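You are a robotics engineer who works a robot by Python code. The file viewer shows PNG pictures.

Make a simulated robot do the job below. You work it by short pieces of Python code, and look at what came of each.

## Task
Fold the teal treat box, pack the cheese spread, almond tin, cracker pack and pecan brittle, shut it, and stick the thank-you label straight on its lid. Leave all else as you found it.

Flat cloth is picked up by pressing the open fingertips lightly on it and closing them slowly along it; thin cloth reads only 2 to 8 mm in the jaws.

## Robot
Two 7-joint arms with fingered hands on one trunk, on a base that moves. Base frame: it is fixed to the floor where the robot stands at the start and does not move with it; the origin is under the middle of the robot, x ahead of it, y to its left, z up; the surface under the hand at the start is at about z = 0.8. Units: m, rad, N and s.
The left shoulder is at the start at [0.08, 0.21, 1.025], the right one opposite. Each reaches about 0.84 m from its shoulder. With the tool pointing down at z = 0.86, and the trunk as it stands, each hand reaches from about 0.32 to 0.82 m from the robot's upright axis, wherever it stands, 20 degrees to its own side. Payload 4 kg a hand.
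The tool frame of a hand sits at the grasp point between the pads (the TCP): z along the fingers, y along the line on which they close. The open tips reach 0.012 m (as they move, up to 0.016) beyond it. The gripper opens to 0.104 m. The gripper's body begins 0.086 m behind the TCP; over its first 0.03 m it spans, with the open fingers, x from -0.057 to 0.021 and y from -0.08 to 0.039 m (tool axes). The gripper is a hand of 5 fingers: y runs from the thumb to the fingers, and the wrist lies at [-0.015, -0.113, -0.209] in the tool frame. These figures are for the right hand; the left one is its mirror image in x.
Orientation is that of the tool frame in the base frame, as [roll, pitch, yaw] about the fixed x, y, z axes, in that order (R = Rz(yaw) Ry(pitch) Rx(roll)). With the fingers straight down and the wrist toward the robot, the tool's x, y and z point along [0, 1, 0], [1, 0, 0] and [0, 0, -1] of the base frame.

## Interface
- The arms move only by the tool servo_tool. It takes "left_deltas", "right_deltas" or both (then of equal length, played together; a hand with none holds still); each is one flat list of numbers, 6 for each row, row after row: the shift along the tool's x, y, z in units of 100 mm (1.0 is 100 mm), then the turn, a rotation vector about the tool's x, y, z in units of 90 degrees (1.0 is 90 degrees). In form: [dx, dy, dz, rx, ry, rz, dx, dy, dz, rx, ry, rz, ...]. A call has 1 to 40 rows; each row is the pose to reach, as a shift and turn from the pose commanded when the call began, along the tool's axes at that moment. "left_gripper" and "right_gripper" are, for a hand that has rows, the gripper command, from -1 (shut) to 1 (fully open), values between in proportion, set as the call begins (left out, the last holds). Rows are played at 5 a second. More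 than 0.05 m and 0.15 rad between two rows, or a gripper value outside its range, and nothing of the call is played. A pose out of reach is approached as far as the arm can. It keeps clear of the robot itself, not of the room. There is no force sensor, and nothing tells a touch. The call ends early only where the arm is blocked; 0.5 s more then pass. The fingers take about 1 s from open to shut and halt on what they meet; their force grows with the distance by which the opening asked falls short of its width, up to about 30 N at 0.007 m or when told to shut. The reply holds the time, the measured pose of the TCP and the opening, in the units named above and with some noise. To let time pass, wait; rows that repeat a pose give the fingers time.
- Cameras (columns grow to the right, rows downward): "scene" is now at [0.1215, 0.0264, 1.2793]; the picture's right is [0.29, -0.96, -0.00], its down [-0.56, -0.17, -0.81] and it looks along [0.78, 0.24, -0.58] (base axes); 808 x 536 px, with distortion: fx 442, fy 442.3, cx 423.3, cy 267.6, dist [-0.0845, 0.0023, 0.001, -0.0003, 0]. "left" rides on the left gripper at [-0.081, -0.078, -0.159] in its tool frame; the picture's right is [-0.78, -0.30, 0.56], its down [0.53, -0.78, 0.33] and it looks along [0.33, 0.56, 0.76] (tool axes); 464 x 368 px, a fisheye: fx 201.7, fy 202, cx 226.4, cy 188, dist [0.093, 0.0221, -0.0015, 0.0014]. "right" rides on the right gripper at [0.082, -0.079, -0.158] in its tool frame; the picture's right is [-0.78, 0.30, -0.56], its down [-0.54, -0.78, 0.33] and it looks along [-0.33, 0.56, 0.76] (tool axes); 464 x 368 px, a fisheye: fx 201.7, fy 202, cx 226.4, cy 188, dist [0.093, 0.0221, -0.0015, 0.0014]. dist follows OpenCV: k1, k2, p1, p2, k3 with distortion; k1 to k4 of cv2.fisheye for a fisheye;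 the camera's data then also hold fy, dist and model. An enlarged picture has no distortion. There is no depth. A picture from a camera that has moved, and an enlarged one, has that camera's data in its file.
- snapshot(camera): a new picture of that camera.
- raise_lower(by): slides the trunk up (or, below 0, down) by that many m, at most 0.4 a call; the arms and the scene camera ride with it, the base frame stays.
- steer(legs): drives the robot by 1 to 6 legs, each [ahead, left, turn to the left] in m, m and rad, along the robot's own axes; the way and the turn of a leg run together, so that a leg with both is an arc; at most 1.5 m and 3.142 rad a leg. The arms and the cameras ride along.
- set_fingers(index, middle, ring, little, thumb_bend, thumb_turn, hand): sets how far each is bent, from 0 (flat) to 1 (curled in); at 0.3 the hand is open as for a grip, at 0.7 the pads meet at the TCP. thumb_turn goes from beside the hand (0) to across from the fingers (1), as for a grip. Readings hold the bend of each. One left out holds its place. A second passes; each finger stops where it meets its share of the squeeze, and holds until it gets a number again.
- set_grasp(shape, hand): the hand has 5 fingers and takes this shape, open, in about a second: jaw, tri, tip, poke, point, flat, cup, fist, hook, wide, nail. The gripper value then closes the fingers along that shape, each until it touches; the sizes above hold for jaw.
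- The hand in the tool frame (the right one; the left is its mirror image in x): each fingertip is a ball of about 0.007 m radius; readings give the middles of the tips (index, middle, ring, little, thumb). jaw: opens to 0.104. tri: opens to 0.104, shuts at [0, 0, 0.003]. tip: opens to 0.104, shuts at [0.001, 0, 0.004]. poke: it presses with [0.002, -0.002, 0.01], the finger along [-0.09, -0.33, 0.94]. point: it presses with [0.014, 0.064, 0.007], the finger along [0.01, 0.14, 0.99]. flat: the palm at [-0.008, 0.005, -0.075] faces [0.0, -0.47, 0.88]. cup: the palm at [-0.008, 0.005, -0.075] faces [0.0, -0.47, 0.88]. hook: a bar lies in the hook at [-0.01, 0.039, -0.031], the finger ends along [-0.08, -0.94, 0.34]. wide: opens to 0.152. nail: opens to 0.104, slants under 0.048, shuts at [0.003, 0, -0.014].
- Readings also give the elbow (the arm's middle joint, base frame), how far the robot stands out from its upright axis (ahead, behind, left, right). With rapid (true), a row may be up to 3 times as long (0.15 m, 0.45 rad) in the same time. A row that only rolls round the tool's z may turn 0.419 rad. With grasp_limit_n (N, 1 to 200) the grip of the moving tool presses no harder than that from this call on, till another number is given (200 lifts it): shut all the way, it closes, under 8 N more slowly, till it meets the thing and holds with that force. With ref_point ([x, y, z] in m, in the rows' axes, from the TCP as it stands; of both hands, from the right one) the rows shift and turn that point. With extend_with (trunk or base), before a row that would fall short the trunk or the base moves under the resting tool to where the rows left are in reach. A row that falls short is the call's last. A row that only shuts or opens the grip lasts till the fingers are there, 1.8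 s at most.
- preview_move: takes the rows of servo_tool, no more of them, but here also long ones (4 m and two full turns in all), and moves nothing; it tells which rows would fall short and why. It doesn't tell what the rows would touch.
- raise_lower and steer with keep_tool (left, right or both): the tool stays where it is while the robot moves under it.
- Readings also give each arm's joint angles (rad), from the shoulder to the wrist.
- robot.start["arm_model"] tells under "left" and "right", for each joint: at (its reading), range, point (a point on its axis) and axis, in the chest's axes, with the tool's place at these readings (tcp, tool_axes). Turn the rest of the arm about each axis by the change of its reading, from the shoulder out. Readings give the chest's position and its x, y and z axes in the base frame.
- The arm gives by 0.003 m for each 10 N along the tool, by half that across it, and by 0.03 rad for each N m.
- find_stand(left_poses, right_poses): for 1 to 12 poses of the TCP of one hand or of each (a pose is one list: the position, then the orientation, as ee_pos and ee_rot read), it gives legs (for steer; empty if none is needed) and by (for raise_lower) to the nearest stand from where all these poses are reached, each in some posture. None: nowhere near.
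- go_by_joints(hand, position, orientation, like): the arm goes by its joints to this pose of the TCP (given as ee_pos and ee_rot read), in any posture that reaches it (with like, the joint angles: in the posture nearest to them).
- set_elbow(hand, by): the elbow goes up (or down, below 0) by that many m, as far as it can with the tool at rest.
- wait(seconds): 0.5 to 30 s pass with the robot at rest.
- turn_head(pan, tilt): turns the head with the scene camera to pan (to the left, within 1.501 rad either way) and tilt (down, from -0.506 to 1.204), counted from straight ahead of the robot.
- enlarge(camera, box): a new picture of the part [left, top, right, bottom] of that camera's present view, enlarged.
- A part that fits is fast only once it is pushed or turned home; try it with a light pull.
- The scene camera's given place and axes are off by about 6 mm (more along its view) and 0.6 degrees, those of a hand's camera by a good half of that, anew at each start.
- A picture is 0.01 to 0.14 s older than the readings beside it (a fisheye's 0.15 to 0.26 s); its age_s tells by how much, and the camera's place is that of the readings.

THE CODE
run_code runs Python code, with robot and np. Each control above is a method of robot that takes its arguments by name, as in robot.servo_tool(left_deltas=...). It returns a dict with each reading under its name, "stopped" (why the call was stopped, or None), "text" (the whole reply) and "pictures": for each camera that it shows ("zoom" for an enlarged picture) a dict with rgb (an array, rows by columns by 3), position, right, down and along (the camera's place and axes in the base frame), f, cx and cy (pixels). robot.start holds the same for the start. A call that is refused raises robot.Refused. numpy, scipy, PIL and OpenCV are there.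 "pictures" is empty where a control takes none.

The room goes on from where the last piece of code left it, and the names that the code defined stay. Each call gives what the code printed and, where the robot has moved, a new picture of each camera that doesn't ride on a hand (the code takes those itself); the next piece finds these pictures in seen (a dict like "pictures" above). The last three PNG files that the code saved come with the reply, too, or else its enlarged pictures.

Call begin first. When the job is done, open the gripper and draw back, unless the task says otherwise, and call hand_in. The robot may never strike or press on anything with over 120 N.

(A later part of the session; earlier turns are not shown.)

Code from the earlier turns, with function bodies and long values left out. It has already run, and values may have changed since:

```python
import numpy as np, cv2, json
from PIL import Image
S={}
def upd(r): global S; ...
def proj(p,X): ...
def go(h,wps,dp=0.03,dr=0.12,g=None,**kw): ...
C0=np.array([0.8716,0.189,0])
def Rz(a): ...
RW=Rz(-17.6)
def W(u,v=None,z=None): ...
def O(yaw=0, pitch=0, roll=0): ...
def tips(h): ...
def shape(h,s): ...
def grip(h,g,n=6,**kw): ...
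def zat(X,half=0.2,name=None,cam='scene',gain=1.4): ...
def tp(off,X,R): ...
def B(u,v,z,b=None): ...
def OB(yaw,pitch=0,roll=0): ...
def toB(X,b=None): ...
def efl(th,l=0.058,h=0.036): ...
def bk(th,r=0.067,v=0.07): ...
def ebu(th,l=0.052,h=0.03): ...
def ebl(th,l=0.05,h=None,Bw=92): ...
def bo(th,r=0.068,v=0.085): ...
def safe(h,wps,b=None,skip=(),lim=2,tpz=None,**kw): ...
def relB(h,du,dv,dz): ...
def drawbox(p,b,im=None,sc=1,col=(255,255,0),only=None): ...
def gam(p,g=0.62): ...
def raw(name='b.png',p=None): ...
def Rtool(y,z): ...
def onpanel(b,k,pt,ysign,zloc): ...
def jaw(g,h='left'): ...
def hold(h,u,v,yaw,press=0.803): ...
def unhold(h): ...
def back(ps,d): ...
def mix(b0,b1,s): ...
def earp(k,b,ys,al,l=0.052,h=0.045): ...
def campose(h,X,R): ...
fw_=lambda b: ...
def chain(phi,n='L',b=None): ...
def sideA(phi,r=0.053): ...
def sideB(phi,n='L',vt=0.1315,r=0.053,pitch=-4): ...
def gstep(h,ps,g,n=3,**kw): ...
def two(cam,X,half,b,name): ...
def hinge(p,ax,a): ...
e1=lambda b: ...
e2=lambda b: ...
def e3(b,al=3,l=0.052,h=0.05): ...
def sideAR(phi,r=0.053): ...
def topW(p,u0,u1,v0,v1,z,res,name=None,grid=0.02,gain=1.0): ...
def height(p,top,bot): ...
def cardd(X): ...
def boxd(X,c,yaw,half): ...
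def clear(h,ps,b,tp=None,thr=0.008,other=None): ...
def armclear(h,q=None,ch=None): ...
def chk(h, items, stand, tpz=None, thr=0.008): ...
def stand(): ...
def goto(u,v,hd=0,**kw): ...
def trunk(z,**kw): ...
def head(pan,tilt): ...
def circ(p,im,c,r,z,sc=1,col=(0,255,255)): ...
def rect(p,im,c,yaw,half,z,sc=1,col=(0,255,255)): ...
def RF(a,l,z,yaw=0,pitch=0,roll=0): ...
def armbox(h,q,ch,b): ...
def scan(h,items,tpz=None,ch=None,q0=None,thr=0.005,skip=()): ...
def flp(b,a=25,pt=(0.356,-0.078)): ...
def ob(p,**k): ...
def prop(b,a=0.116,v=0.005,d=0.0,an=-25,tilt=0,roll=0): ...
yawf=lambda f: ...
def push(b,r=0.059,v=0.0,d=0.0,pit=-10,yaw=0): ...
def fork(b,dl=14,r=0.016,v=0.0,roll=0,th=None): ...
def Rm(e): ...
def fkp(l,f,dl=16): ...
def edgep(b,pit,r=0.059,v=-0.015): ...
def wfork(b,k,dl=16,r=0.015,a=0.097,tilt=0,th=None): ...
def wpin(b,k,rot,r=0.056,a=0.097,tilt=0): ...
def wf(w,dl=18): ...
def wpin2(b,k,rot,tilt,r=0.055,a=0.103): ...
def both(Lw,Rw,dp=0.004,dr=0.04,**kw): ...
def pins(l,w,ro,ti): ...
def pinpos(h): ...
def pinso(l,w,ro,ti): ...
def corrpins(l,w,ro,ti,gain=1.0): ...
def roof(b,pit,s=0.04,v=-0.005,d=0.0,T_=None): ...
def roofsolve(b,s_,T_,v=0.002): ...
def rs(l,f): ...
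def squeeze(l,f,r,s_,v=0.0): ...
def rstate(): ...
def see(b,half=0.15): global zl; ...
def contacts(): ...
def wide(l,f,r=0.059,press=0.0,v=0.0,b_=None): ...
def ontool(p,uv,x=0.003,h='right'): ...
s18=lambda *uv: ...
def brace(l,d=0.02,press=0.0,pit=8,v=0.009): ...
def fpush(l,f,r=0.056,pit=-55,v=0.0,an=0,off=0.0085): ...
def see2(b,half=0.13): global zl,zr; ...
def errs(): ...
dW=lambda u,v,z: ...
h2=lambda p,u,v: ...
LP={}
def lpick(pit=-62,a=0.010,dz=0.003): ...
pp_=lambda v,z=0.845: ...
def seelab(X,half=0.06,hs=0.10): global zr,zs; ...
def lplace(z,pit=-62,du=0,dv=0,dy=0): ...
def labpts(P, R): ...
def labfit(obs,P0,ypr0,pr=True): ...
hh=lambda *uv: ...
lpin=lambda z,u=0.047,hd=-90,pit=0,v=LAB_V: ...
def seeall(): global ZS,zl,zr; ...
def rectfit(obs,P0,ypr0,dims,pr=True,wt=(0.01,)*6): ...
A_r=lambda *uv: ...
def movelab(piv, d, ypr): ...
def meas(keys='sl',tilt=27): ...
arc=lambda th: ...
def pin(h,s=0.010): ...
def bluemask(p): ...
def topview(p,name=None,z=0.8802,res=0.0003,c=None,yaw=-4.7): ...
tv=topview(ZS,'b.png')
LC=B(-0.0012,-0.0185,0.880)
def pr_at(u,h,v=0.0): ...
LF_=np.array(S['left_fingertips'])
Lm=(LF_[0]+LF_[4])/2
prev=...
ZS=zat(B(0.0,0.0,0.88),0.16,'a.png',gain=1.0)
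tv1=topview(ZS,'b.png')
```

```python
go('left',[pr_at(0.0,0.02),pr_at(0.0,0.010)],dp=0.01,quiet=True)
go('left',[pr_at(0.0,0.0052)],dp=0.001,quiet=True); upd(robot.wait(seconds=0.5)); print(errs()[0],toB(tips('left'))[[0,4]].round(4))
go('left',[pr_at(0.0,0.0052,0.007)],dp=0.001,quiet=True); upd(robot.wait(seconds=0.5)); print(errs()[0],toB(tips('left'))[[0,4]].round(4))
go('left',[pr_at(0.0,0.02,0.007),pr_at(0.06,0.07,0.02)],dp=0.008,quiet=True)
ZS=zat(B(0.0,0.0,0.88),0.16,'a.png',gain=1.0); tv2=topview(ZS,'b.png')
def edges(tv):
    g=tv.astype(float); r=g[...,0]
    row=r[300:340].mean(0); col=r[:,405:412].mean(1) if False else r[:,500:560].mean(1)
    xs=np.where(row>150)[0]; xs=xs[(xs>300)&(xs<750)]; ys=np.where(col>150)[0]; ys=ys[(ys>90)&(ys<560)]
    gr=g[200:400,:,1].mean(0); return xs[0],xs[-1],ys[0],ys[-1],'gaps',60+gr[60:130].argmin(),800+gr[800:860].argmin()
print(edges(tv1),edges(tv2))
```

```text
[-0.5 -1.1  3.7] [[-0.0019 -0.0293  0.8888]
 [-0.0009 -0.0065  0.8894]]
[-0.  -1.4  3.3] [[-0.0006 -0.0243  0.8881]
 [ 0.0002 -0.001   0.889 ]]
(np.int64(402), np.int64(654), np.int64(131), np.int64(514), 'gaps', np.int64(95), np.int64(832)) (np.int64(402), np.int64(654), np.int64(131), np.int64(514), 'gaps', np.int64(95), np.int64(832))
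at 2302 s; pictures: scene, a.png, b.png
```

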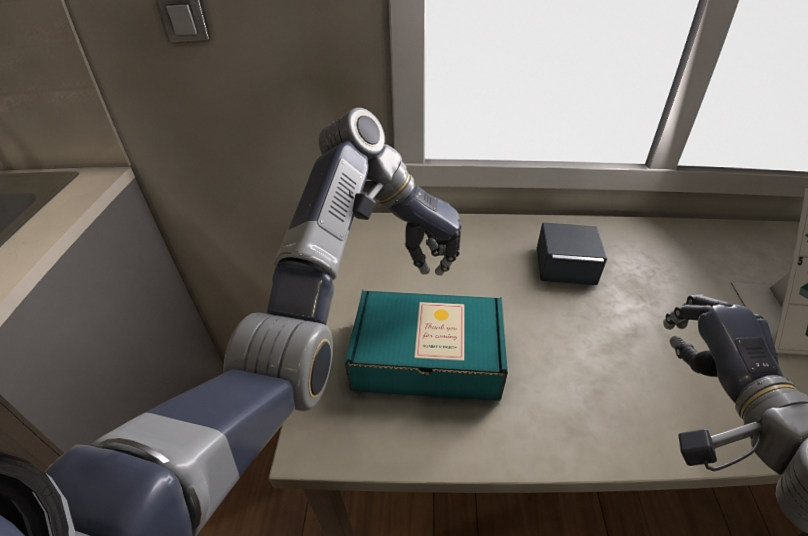

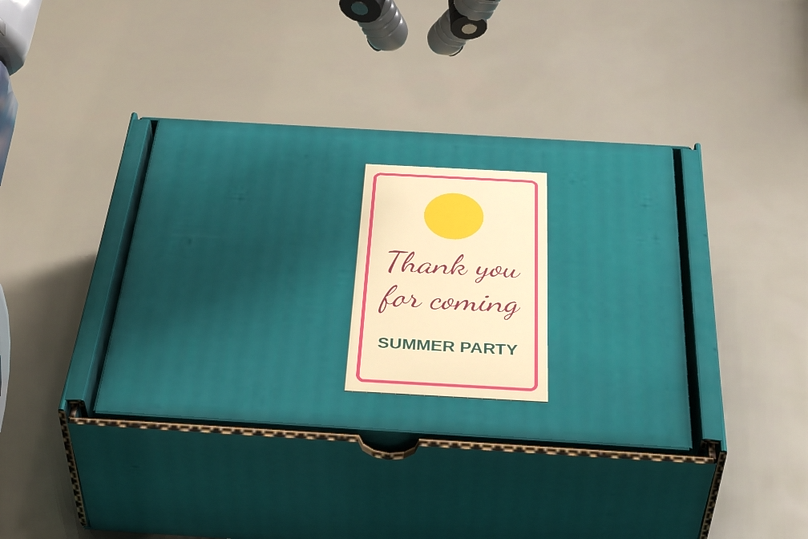

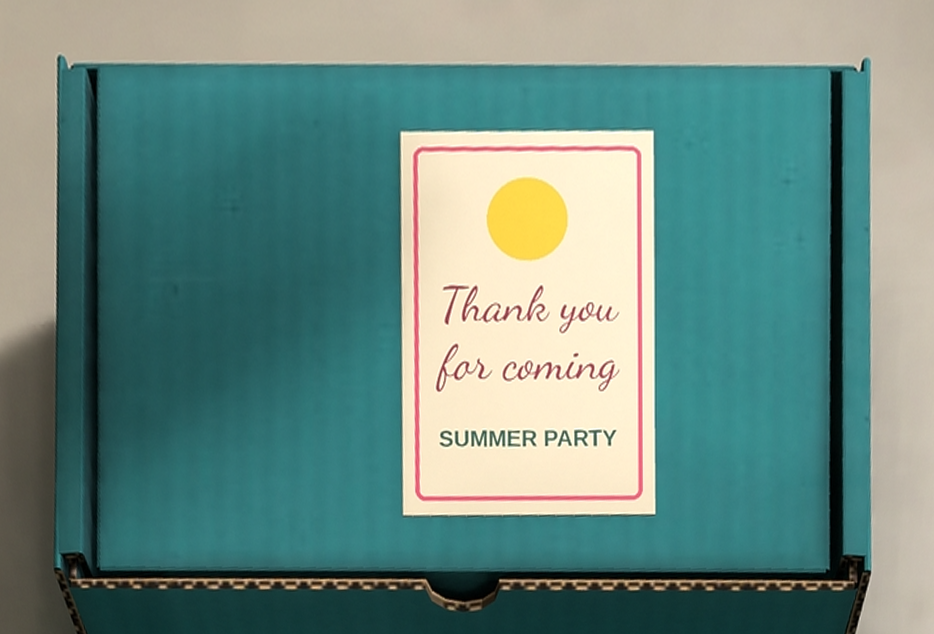

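```python
go('left',[pr_at(0.0,0.02),pr_at(0.0,0.010)],dp=0.01,quiet=True)
go('left',[pr_at(0.0,0.003)],dp=0.001,quiet=True); upd(robot.wait(seconds=0.5)); print(errs()[0],toB(tips('left'))[[0,4]].round(4))
go('left',[pr_at(0.0,0.003,-0.007)],dp=0.001,quiet=True); upd(robot.wait(seconds=0.5)); print(errs()[0],toB(tips('left'))[[0,4]].round(4))
go('left',[pr_at(0.0,0.02,-0.007),pr_at(0.06,0.07,0.02)],dp=0.008,quiet=True)
ZS=zat(B(0.0,0.0,0.88),0.16,'a.png',gain=1.0); tv3=topview(ZS,'b.png')
print(edges(tv2),edges(tv3))
```

```text
[-1.2 -0.4  4.7] [[-0.0029 -0.0295  0.8873]
 [-0.0011 -0.0071  0.8882]]
[-0.6  0.4  5.1] [[-0.0023 -0.0356  0.8878]
 [-0.0005 -0.0132  0.8887]]
(np.int64(402), np.int64(654), np.int64(131), np.int64(514), 'gaps', np.int64(95), np.int64(832)) (np.int64(402), np.int64(654), np.int64(131), np.int64(514), 'gaps', np.int64(96), np.int64(832))
at 2312 s; pictures: scene, a.png, b.png
```

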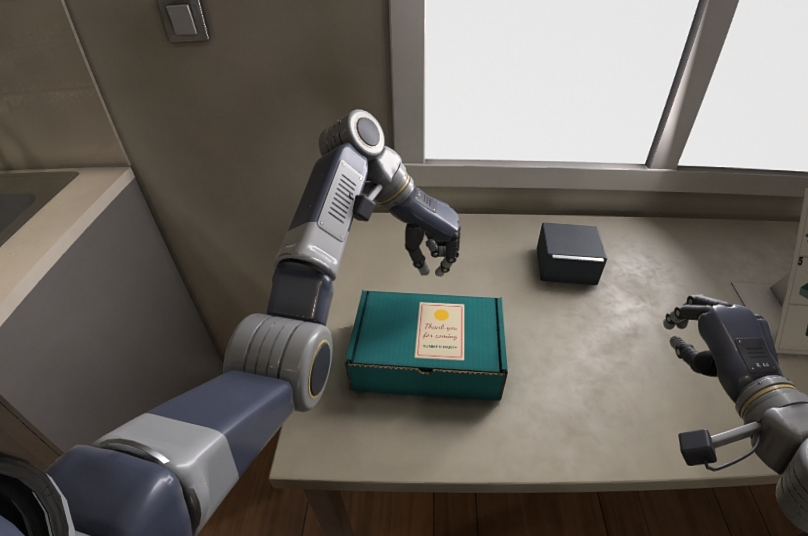

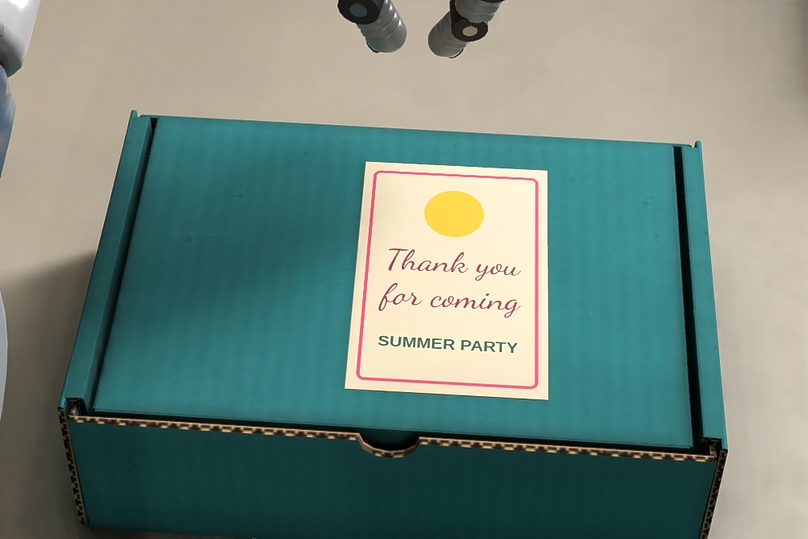

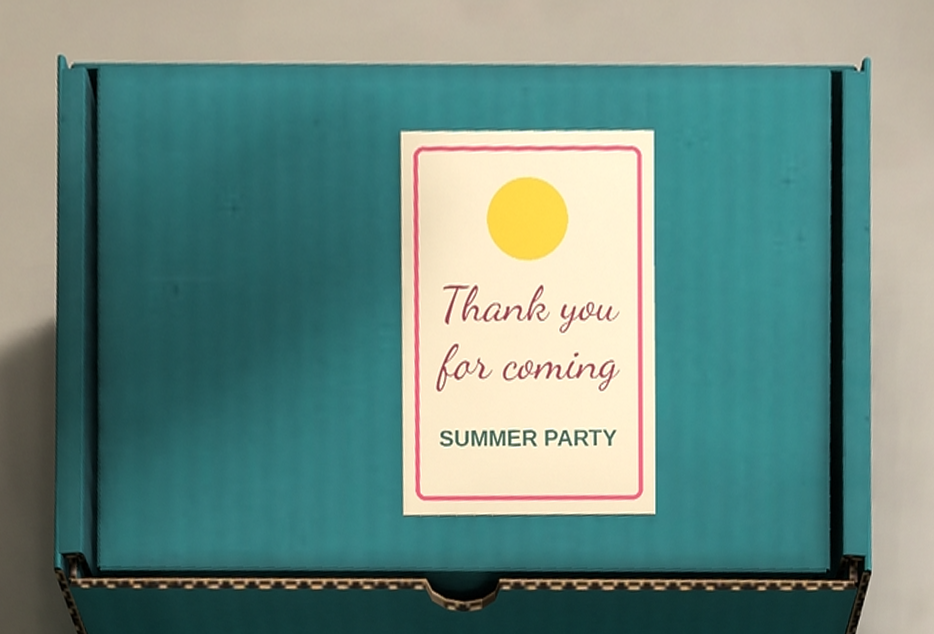

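```python
for g in (-0.10,-0.50,-0.85):
    grip('left',g,n=6); LF_=np.array(S['left_fingertips']); Lm=(LF_[0]+LF_[4])/2; print('span',(LF_[0]-LF_[4])[1].round(4))
    go('left',[pr_at(0.052,0.02),pr_at(0.052,0.010)],dp=0.01,quiet=True)
    go('left',[pr_at(0.052,0.004)],dp=0.0015,quiet=True); upd(robot.wait(seconds=0.5)); e0_=errs()[0]
    go('left',[pr_at(0.0,0.0035)],dp=0.004,quiet=True); e1_=errs()[0]
    go('left',[pr_at(-0.051,0.0025)],dp=0.004,quiet=True); upd(robot.wait(seconds=0.5)); print(e0_,e1_,errs()[0],toB(tips('left'))[[0,4]].round(4))
    go('left',[pr_at(-0.051,0.02),pr_at(0.06,0.07,0.02)],dp=0.012,quiet=True)
    ZS=zat(B(0.0,0.0,0.88),0.16,'a.png',gain=1.0); tv4=topview(ZS,'b.png'); e4=edges(tv4); print(e4)
    if abs(e4[2]-131)>8 or abs(e4[0]-402)>8: break
```

```text
span 0.0618
[0.2 0.2 4.1] [0.4 0.2 4.4] [-0.1 -2.2  3.8] [[-0.0531 -0.0505  0.8846]
 [-0.0519  0.0091  0.8862]]
(np.int64(402), np.int64(654), np.int64(131), np.int64(514), 'gaps', np.int64(96), np.int64(832))
span 0.0405
[-1.9 -0.9  3.9] [ 0.4 -1.7  3.8] [-1.2 -0.7  4.1] [[-0.0539 -0.0398  0.8853]
 [-0.0547  0.0002  0.8861]]
(np.int64(402), np.int64(654), np.int64(131), np.int64(514), 'gaps', np.int64(95), np.int64(832))
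span 0.023
[ 0.3 -0.9  4.6] [-1.  -0.8  2.8] [-1.1 -1.   2.9] [[-0.0537 -0.0282  0.8843]
 [-0.0535 -0.0096  0.8867]]
(np.int64(402), np.int64(654), np.int64(131), np.int64(514), 'gaps', np.int64(96), np.int64(832))
at 2357 s; pictures: scene, a.png, b.png
```

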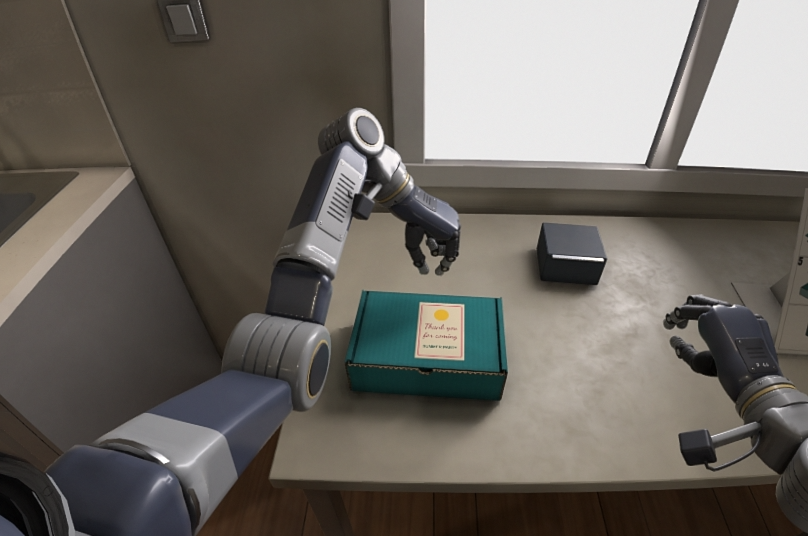

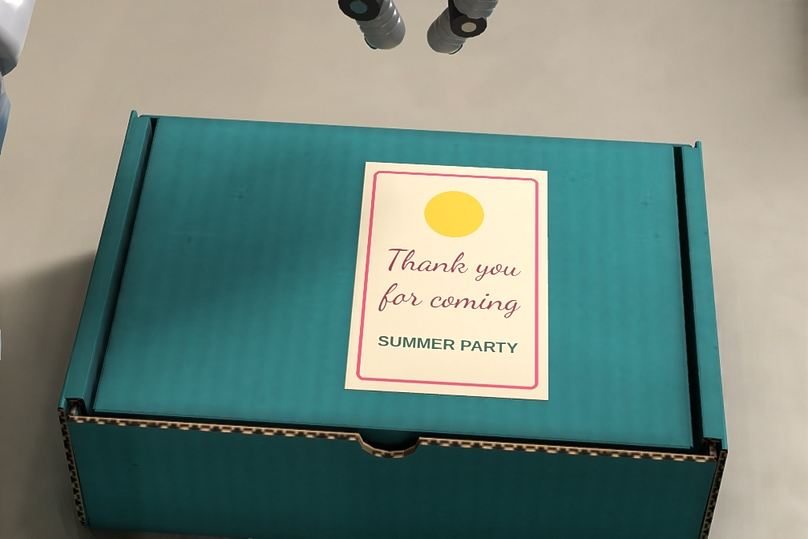

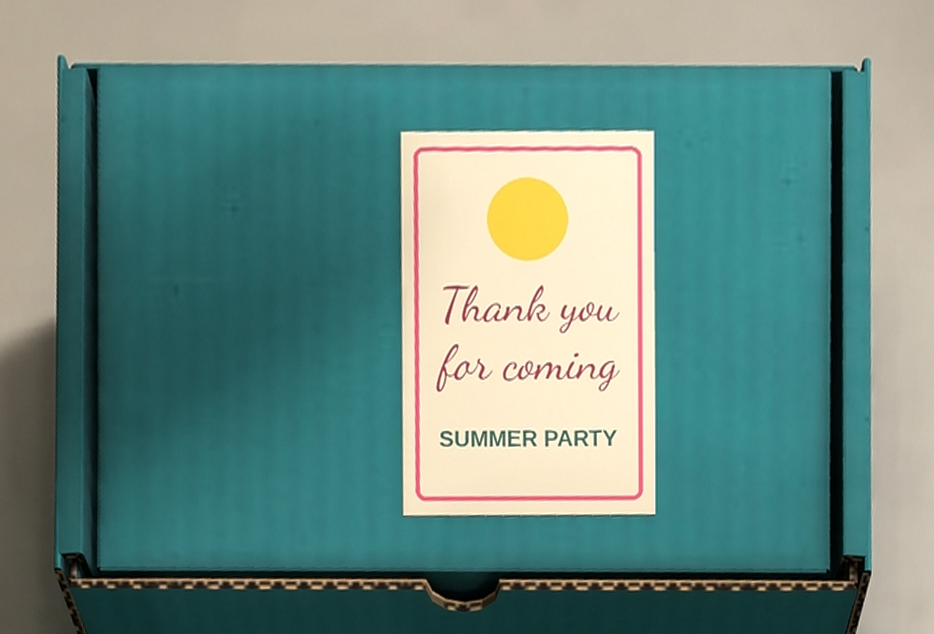

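```python
safe('left',[(W(B(0.03,0.12,1.0)),OB(-75,-10)),(W(B(-0.02,0.24,0.95)),OB(-70,-25))],dp=0.02)
zl=zat(B(0.0,0.03,0.86),0.16,cam='left',gain=1.3); Image.fromarray(cv2.resize(np.asarray(zl['rgb']),None,fx=2,fy=2,interpolation=cv2.INTER_CUBIC)).save('b.png')
safe('left',[(W(-0.06,0.30,1.03),O(-30,-30))],dp=0.02)
shape('left','jaw'); shape('right','jaw'); grip('left',1); grip('right',1)
goto(-0.60,0.0,-10); head(0.0,0.6)
upd(robot.wait(seconds=10))
ZS=zat(B(0.0,0.0,0.86),0.17,'a.png',gain=1.2); tv5=topview(ZS,'c.png'); print(edges(tv5),S['left_finger_gap'],S['right_finger_gap'])
zs=zat(np.array([0.33,-0.29,0.85]),0.10,cam='scene'); print(proj(zs,np.array([W(LP['botL']),W(LP['botR'])])))
```

```text
left err mm [0.1 0.5 1.1] rot deg [-0.1 -0.1  0.1] gap 0.0076
left err mm [ 0.1  0.  -2.4] rot deg [-0.  -0.   0.1] gap 0.0076
None [] (array([-0.601,  0.001,  1.182]), -10.0)
(np.int64(401), np.int64(653), np.int64(132), np.int64(516), 'gaps', np.int64(95), np.int64(833)) 0.103 0.1041
[[189.1333 559.0453]
 [666.8418 543.7765]]
at 2383 s; pictures: scene, b.png, a.png, c.png
```

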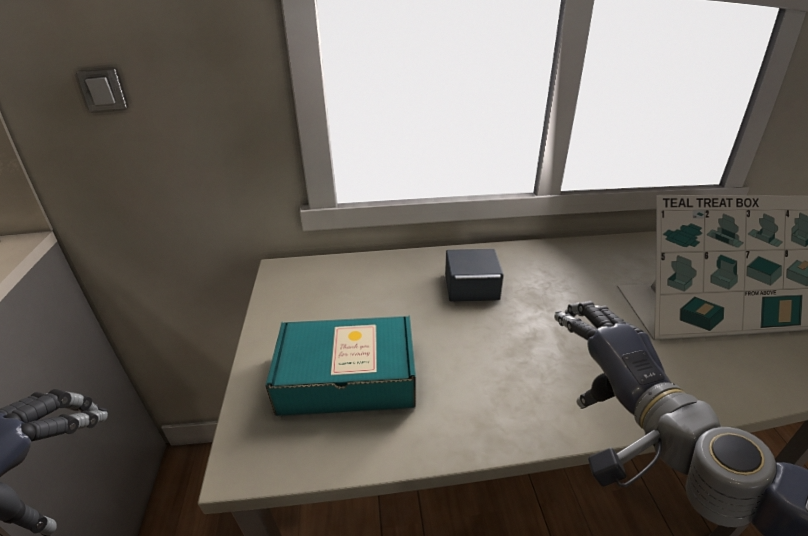

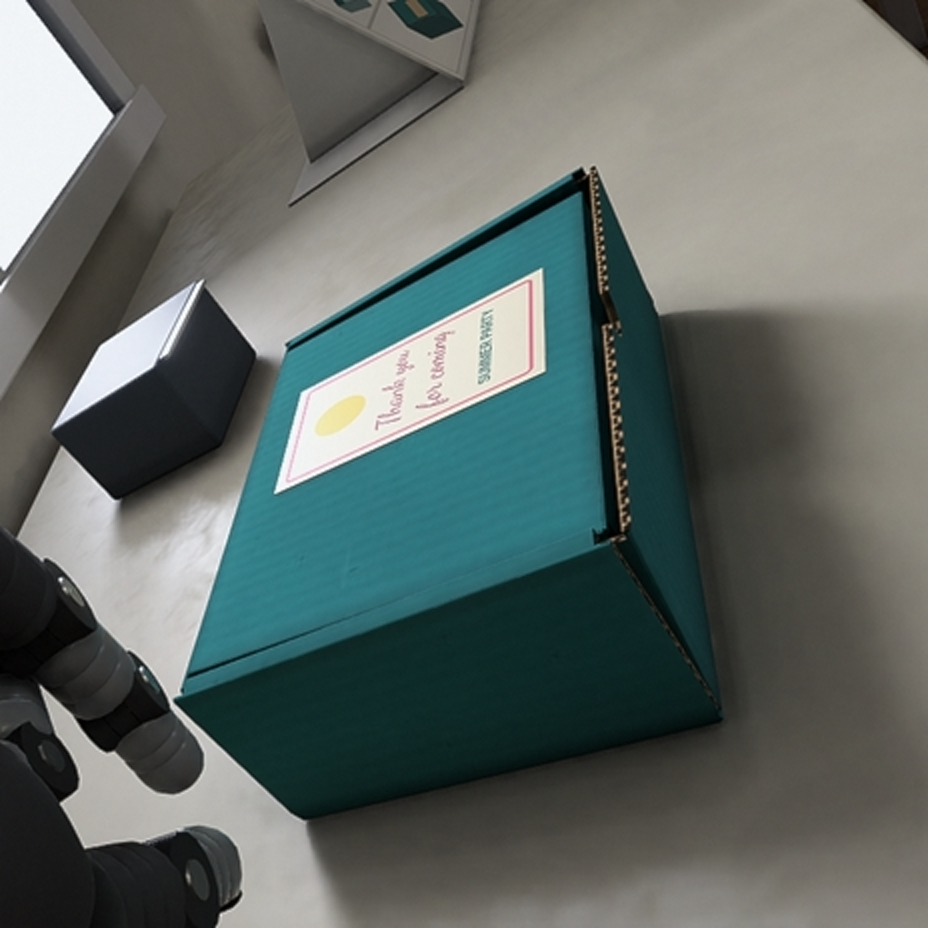

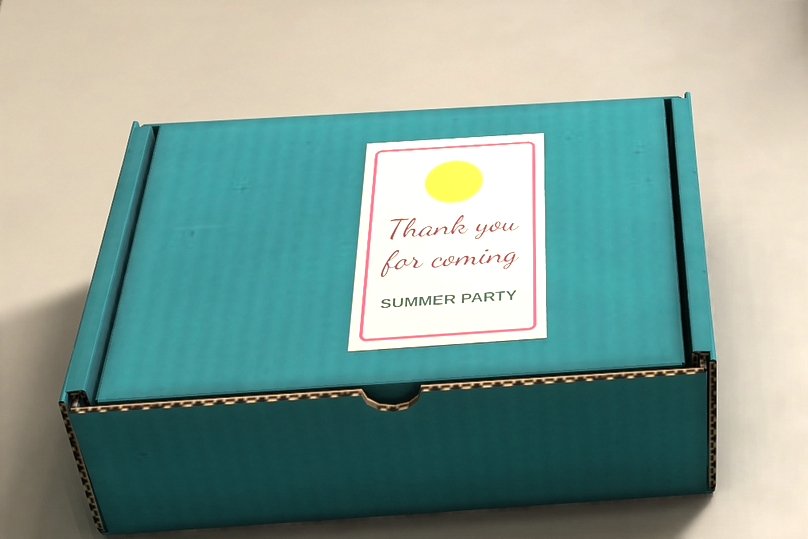

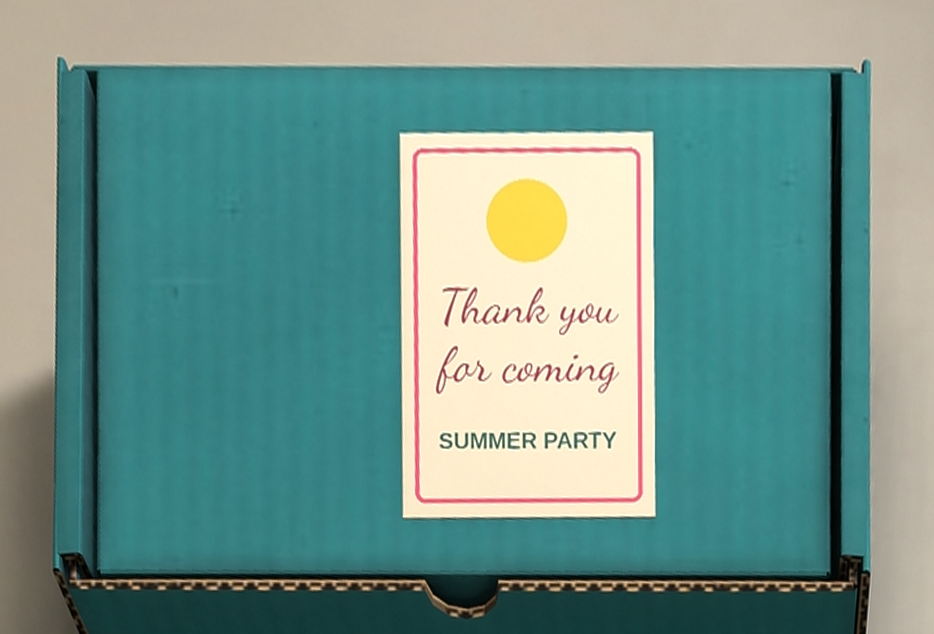

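Request:
hand_in()

```text
Handed in.
```

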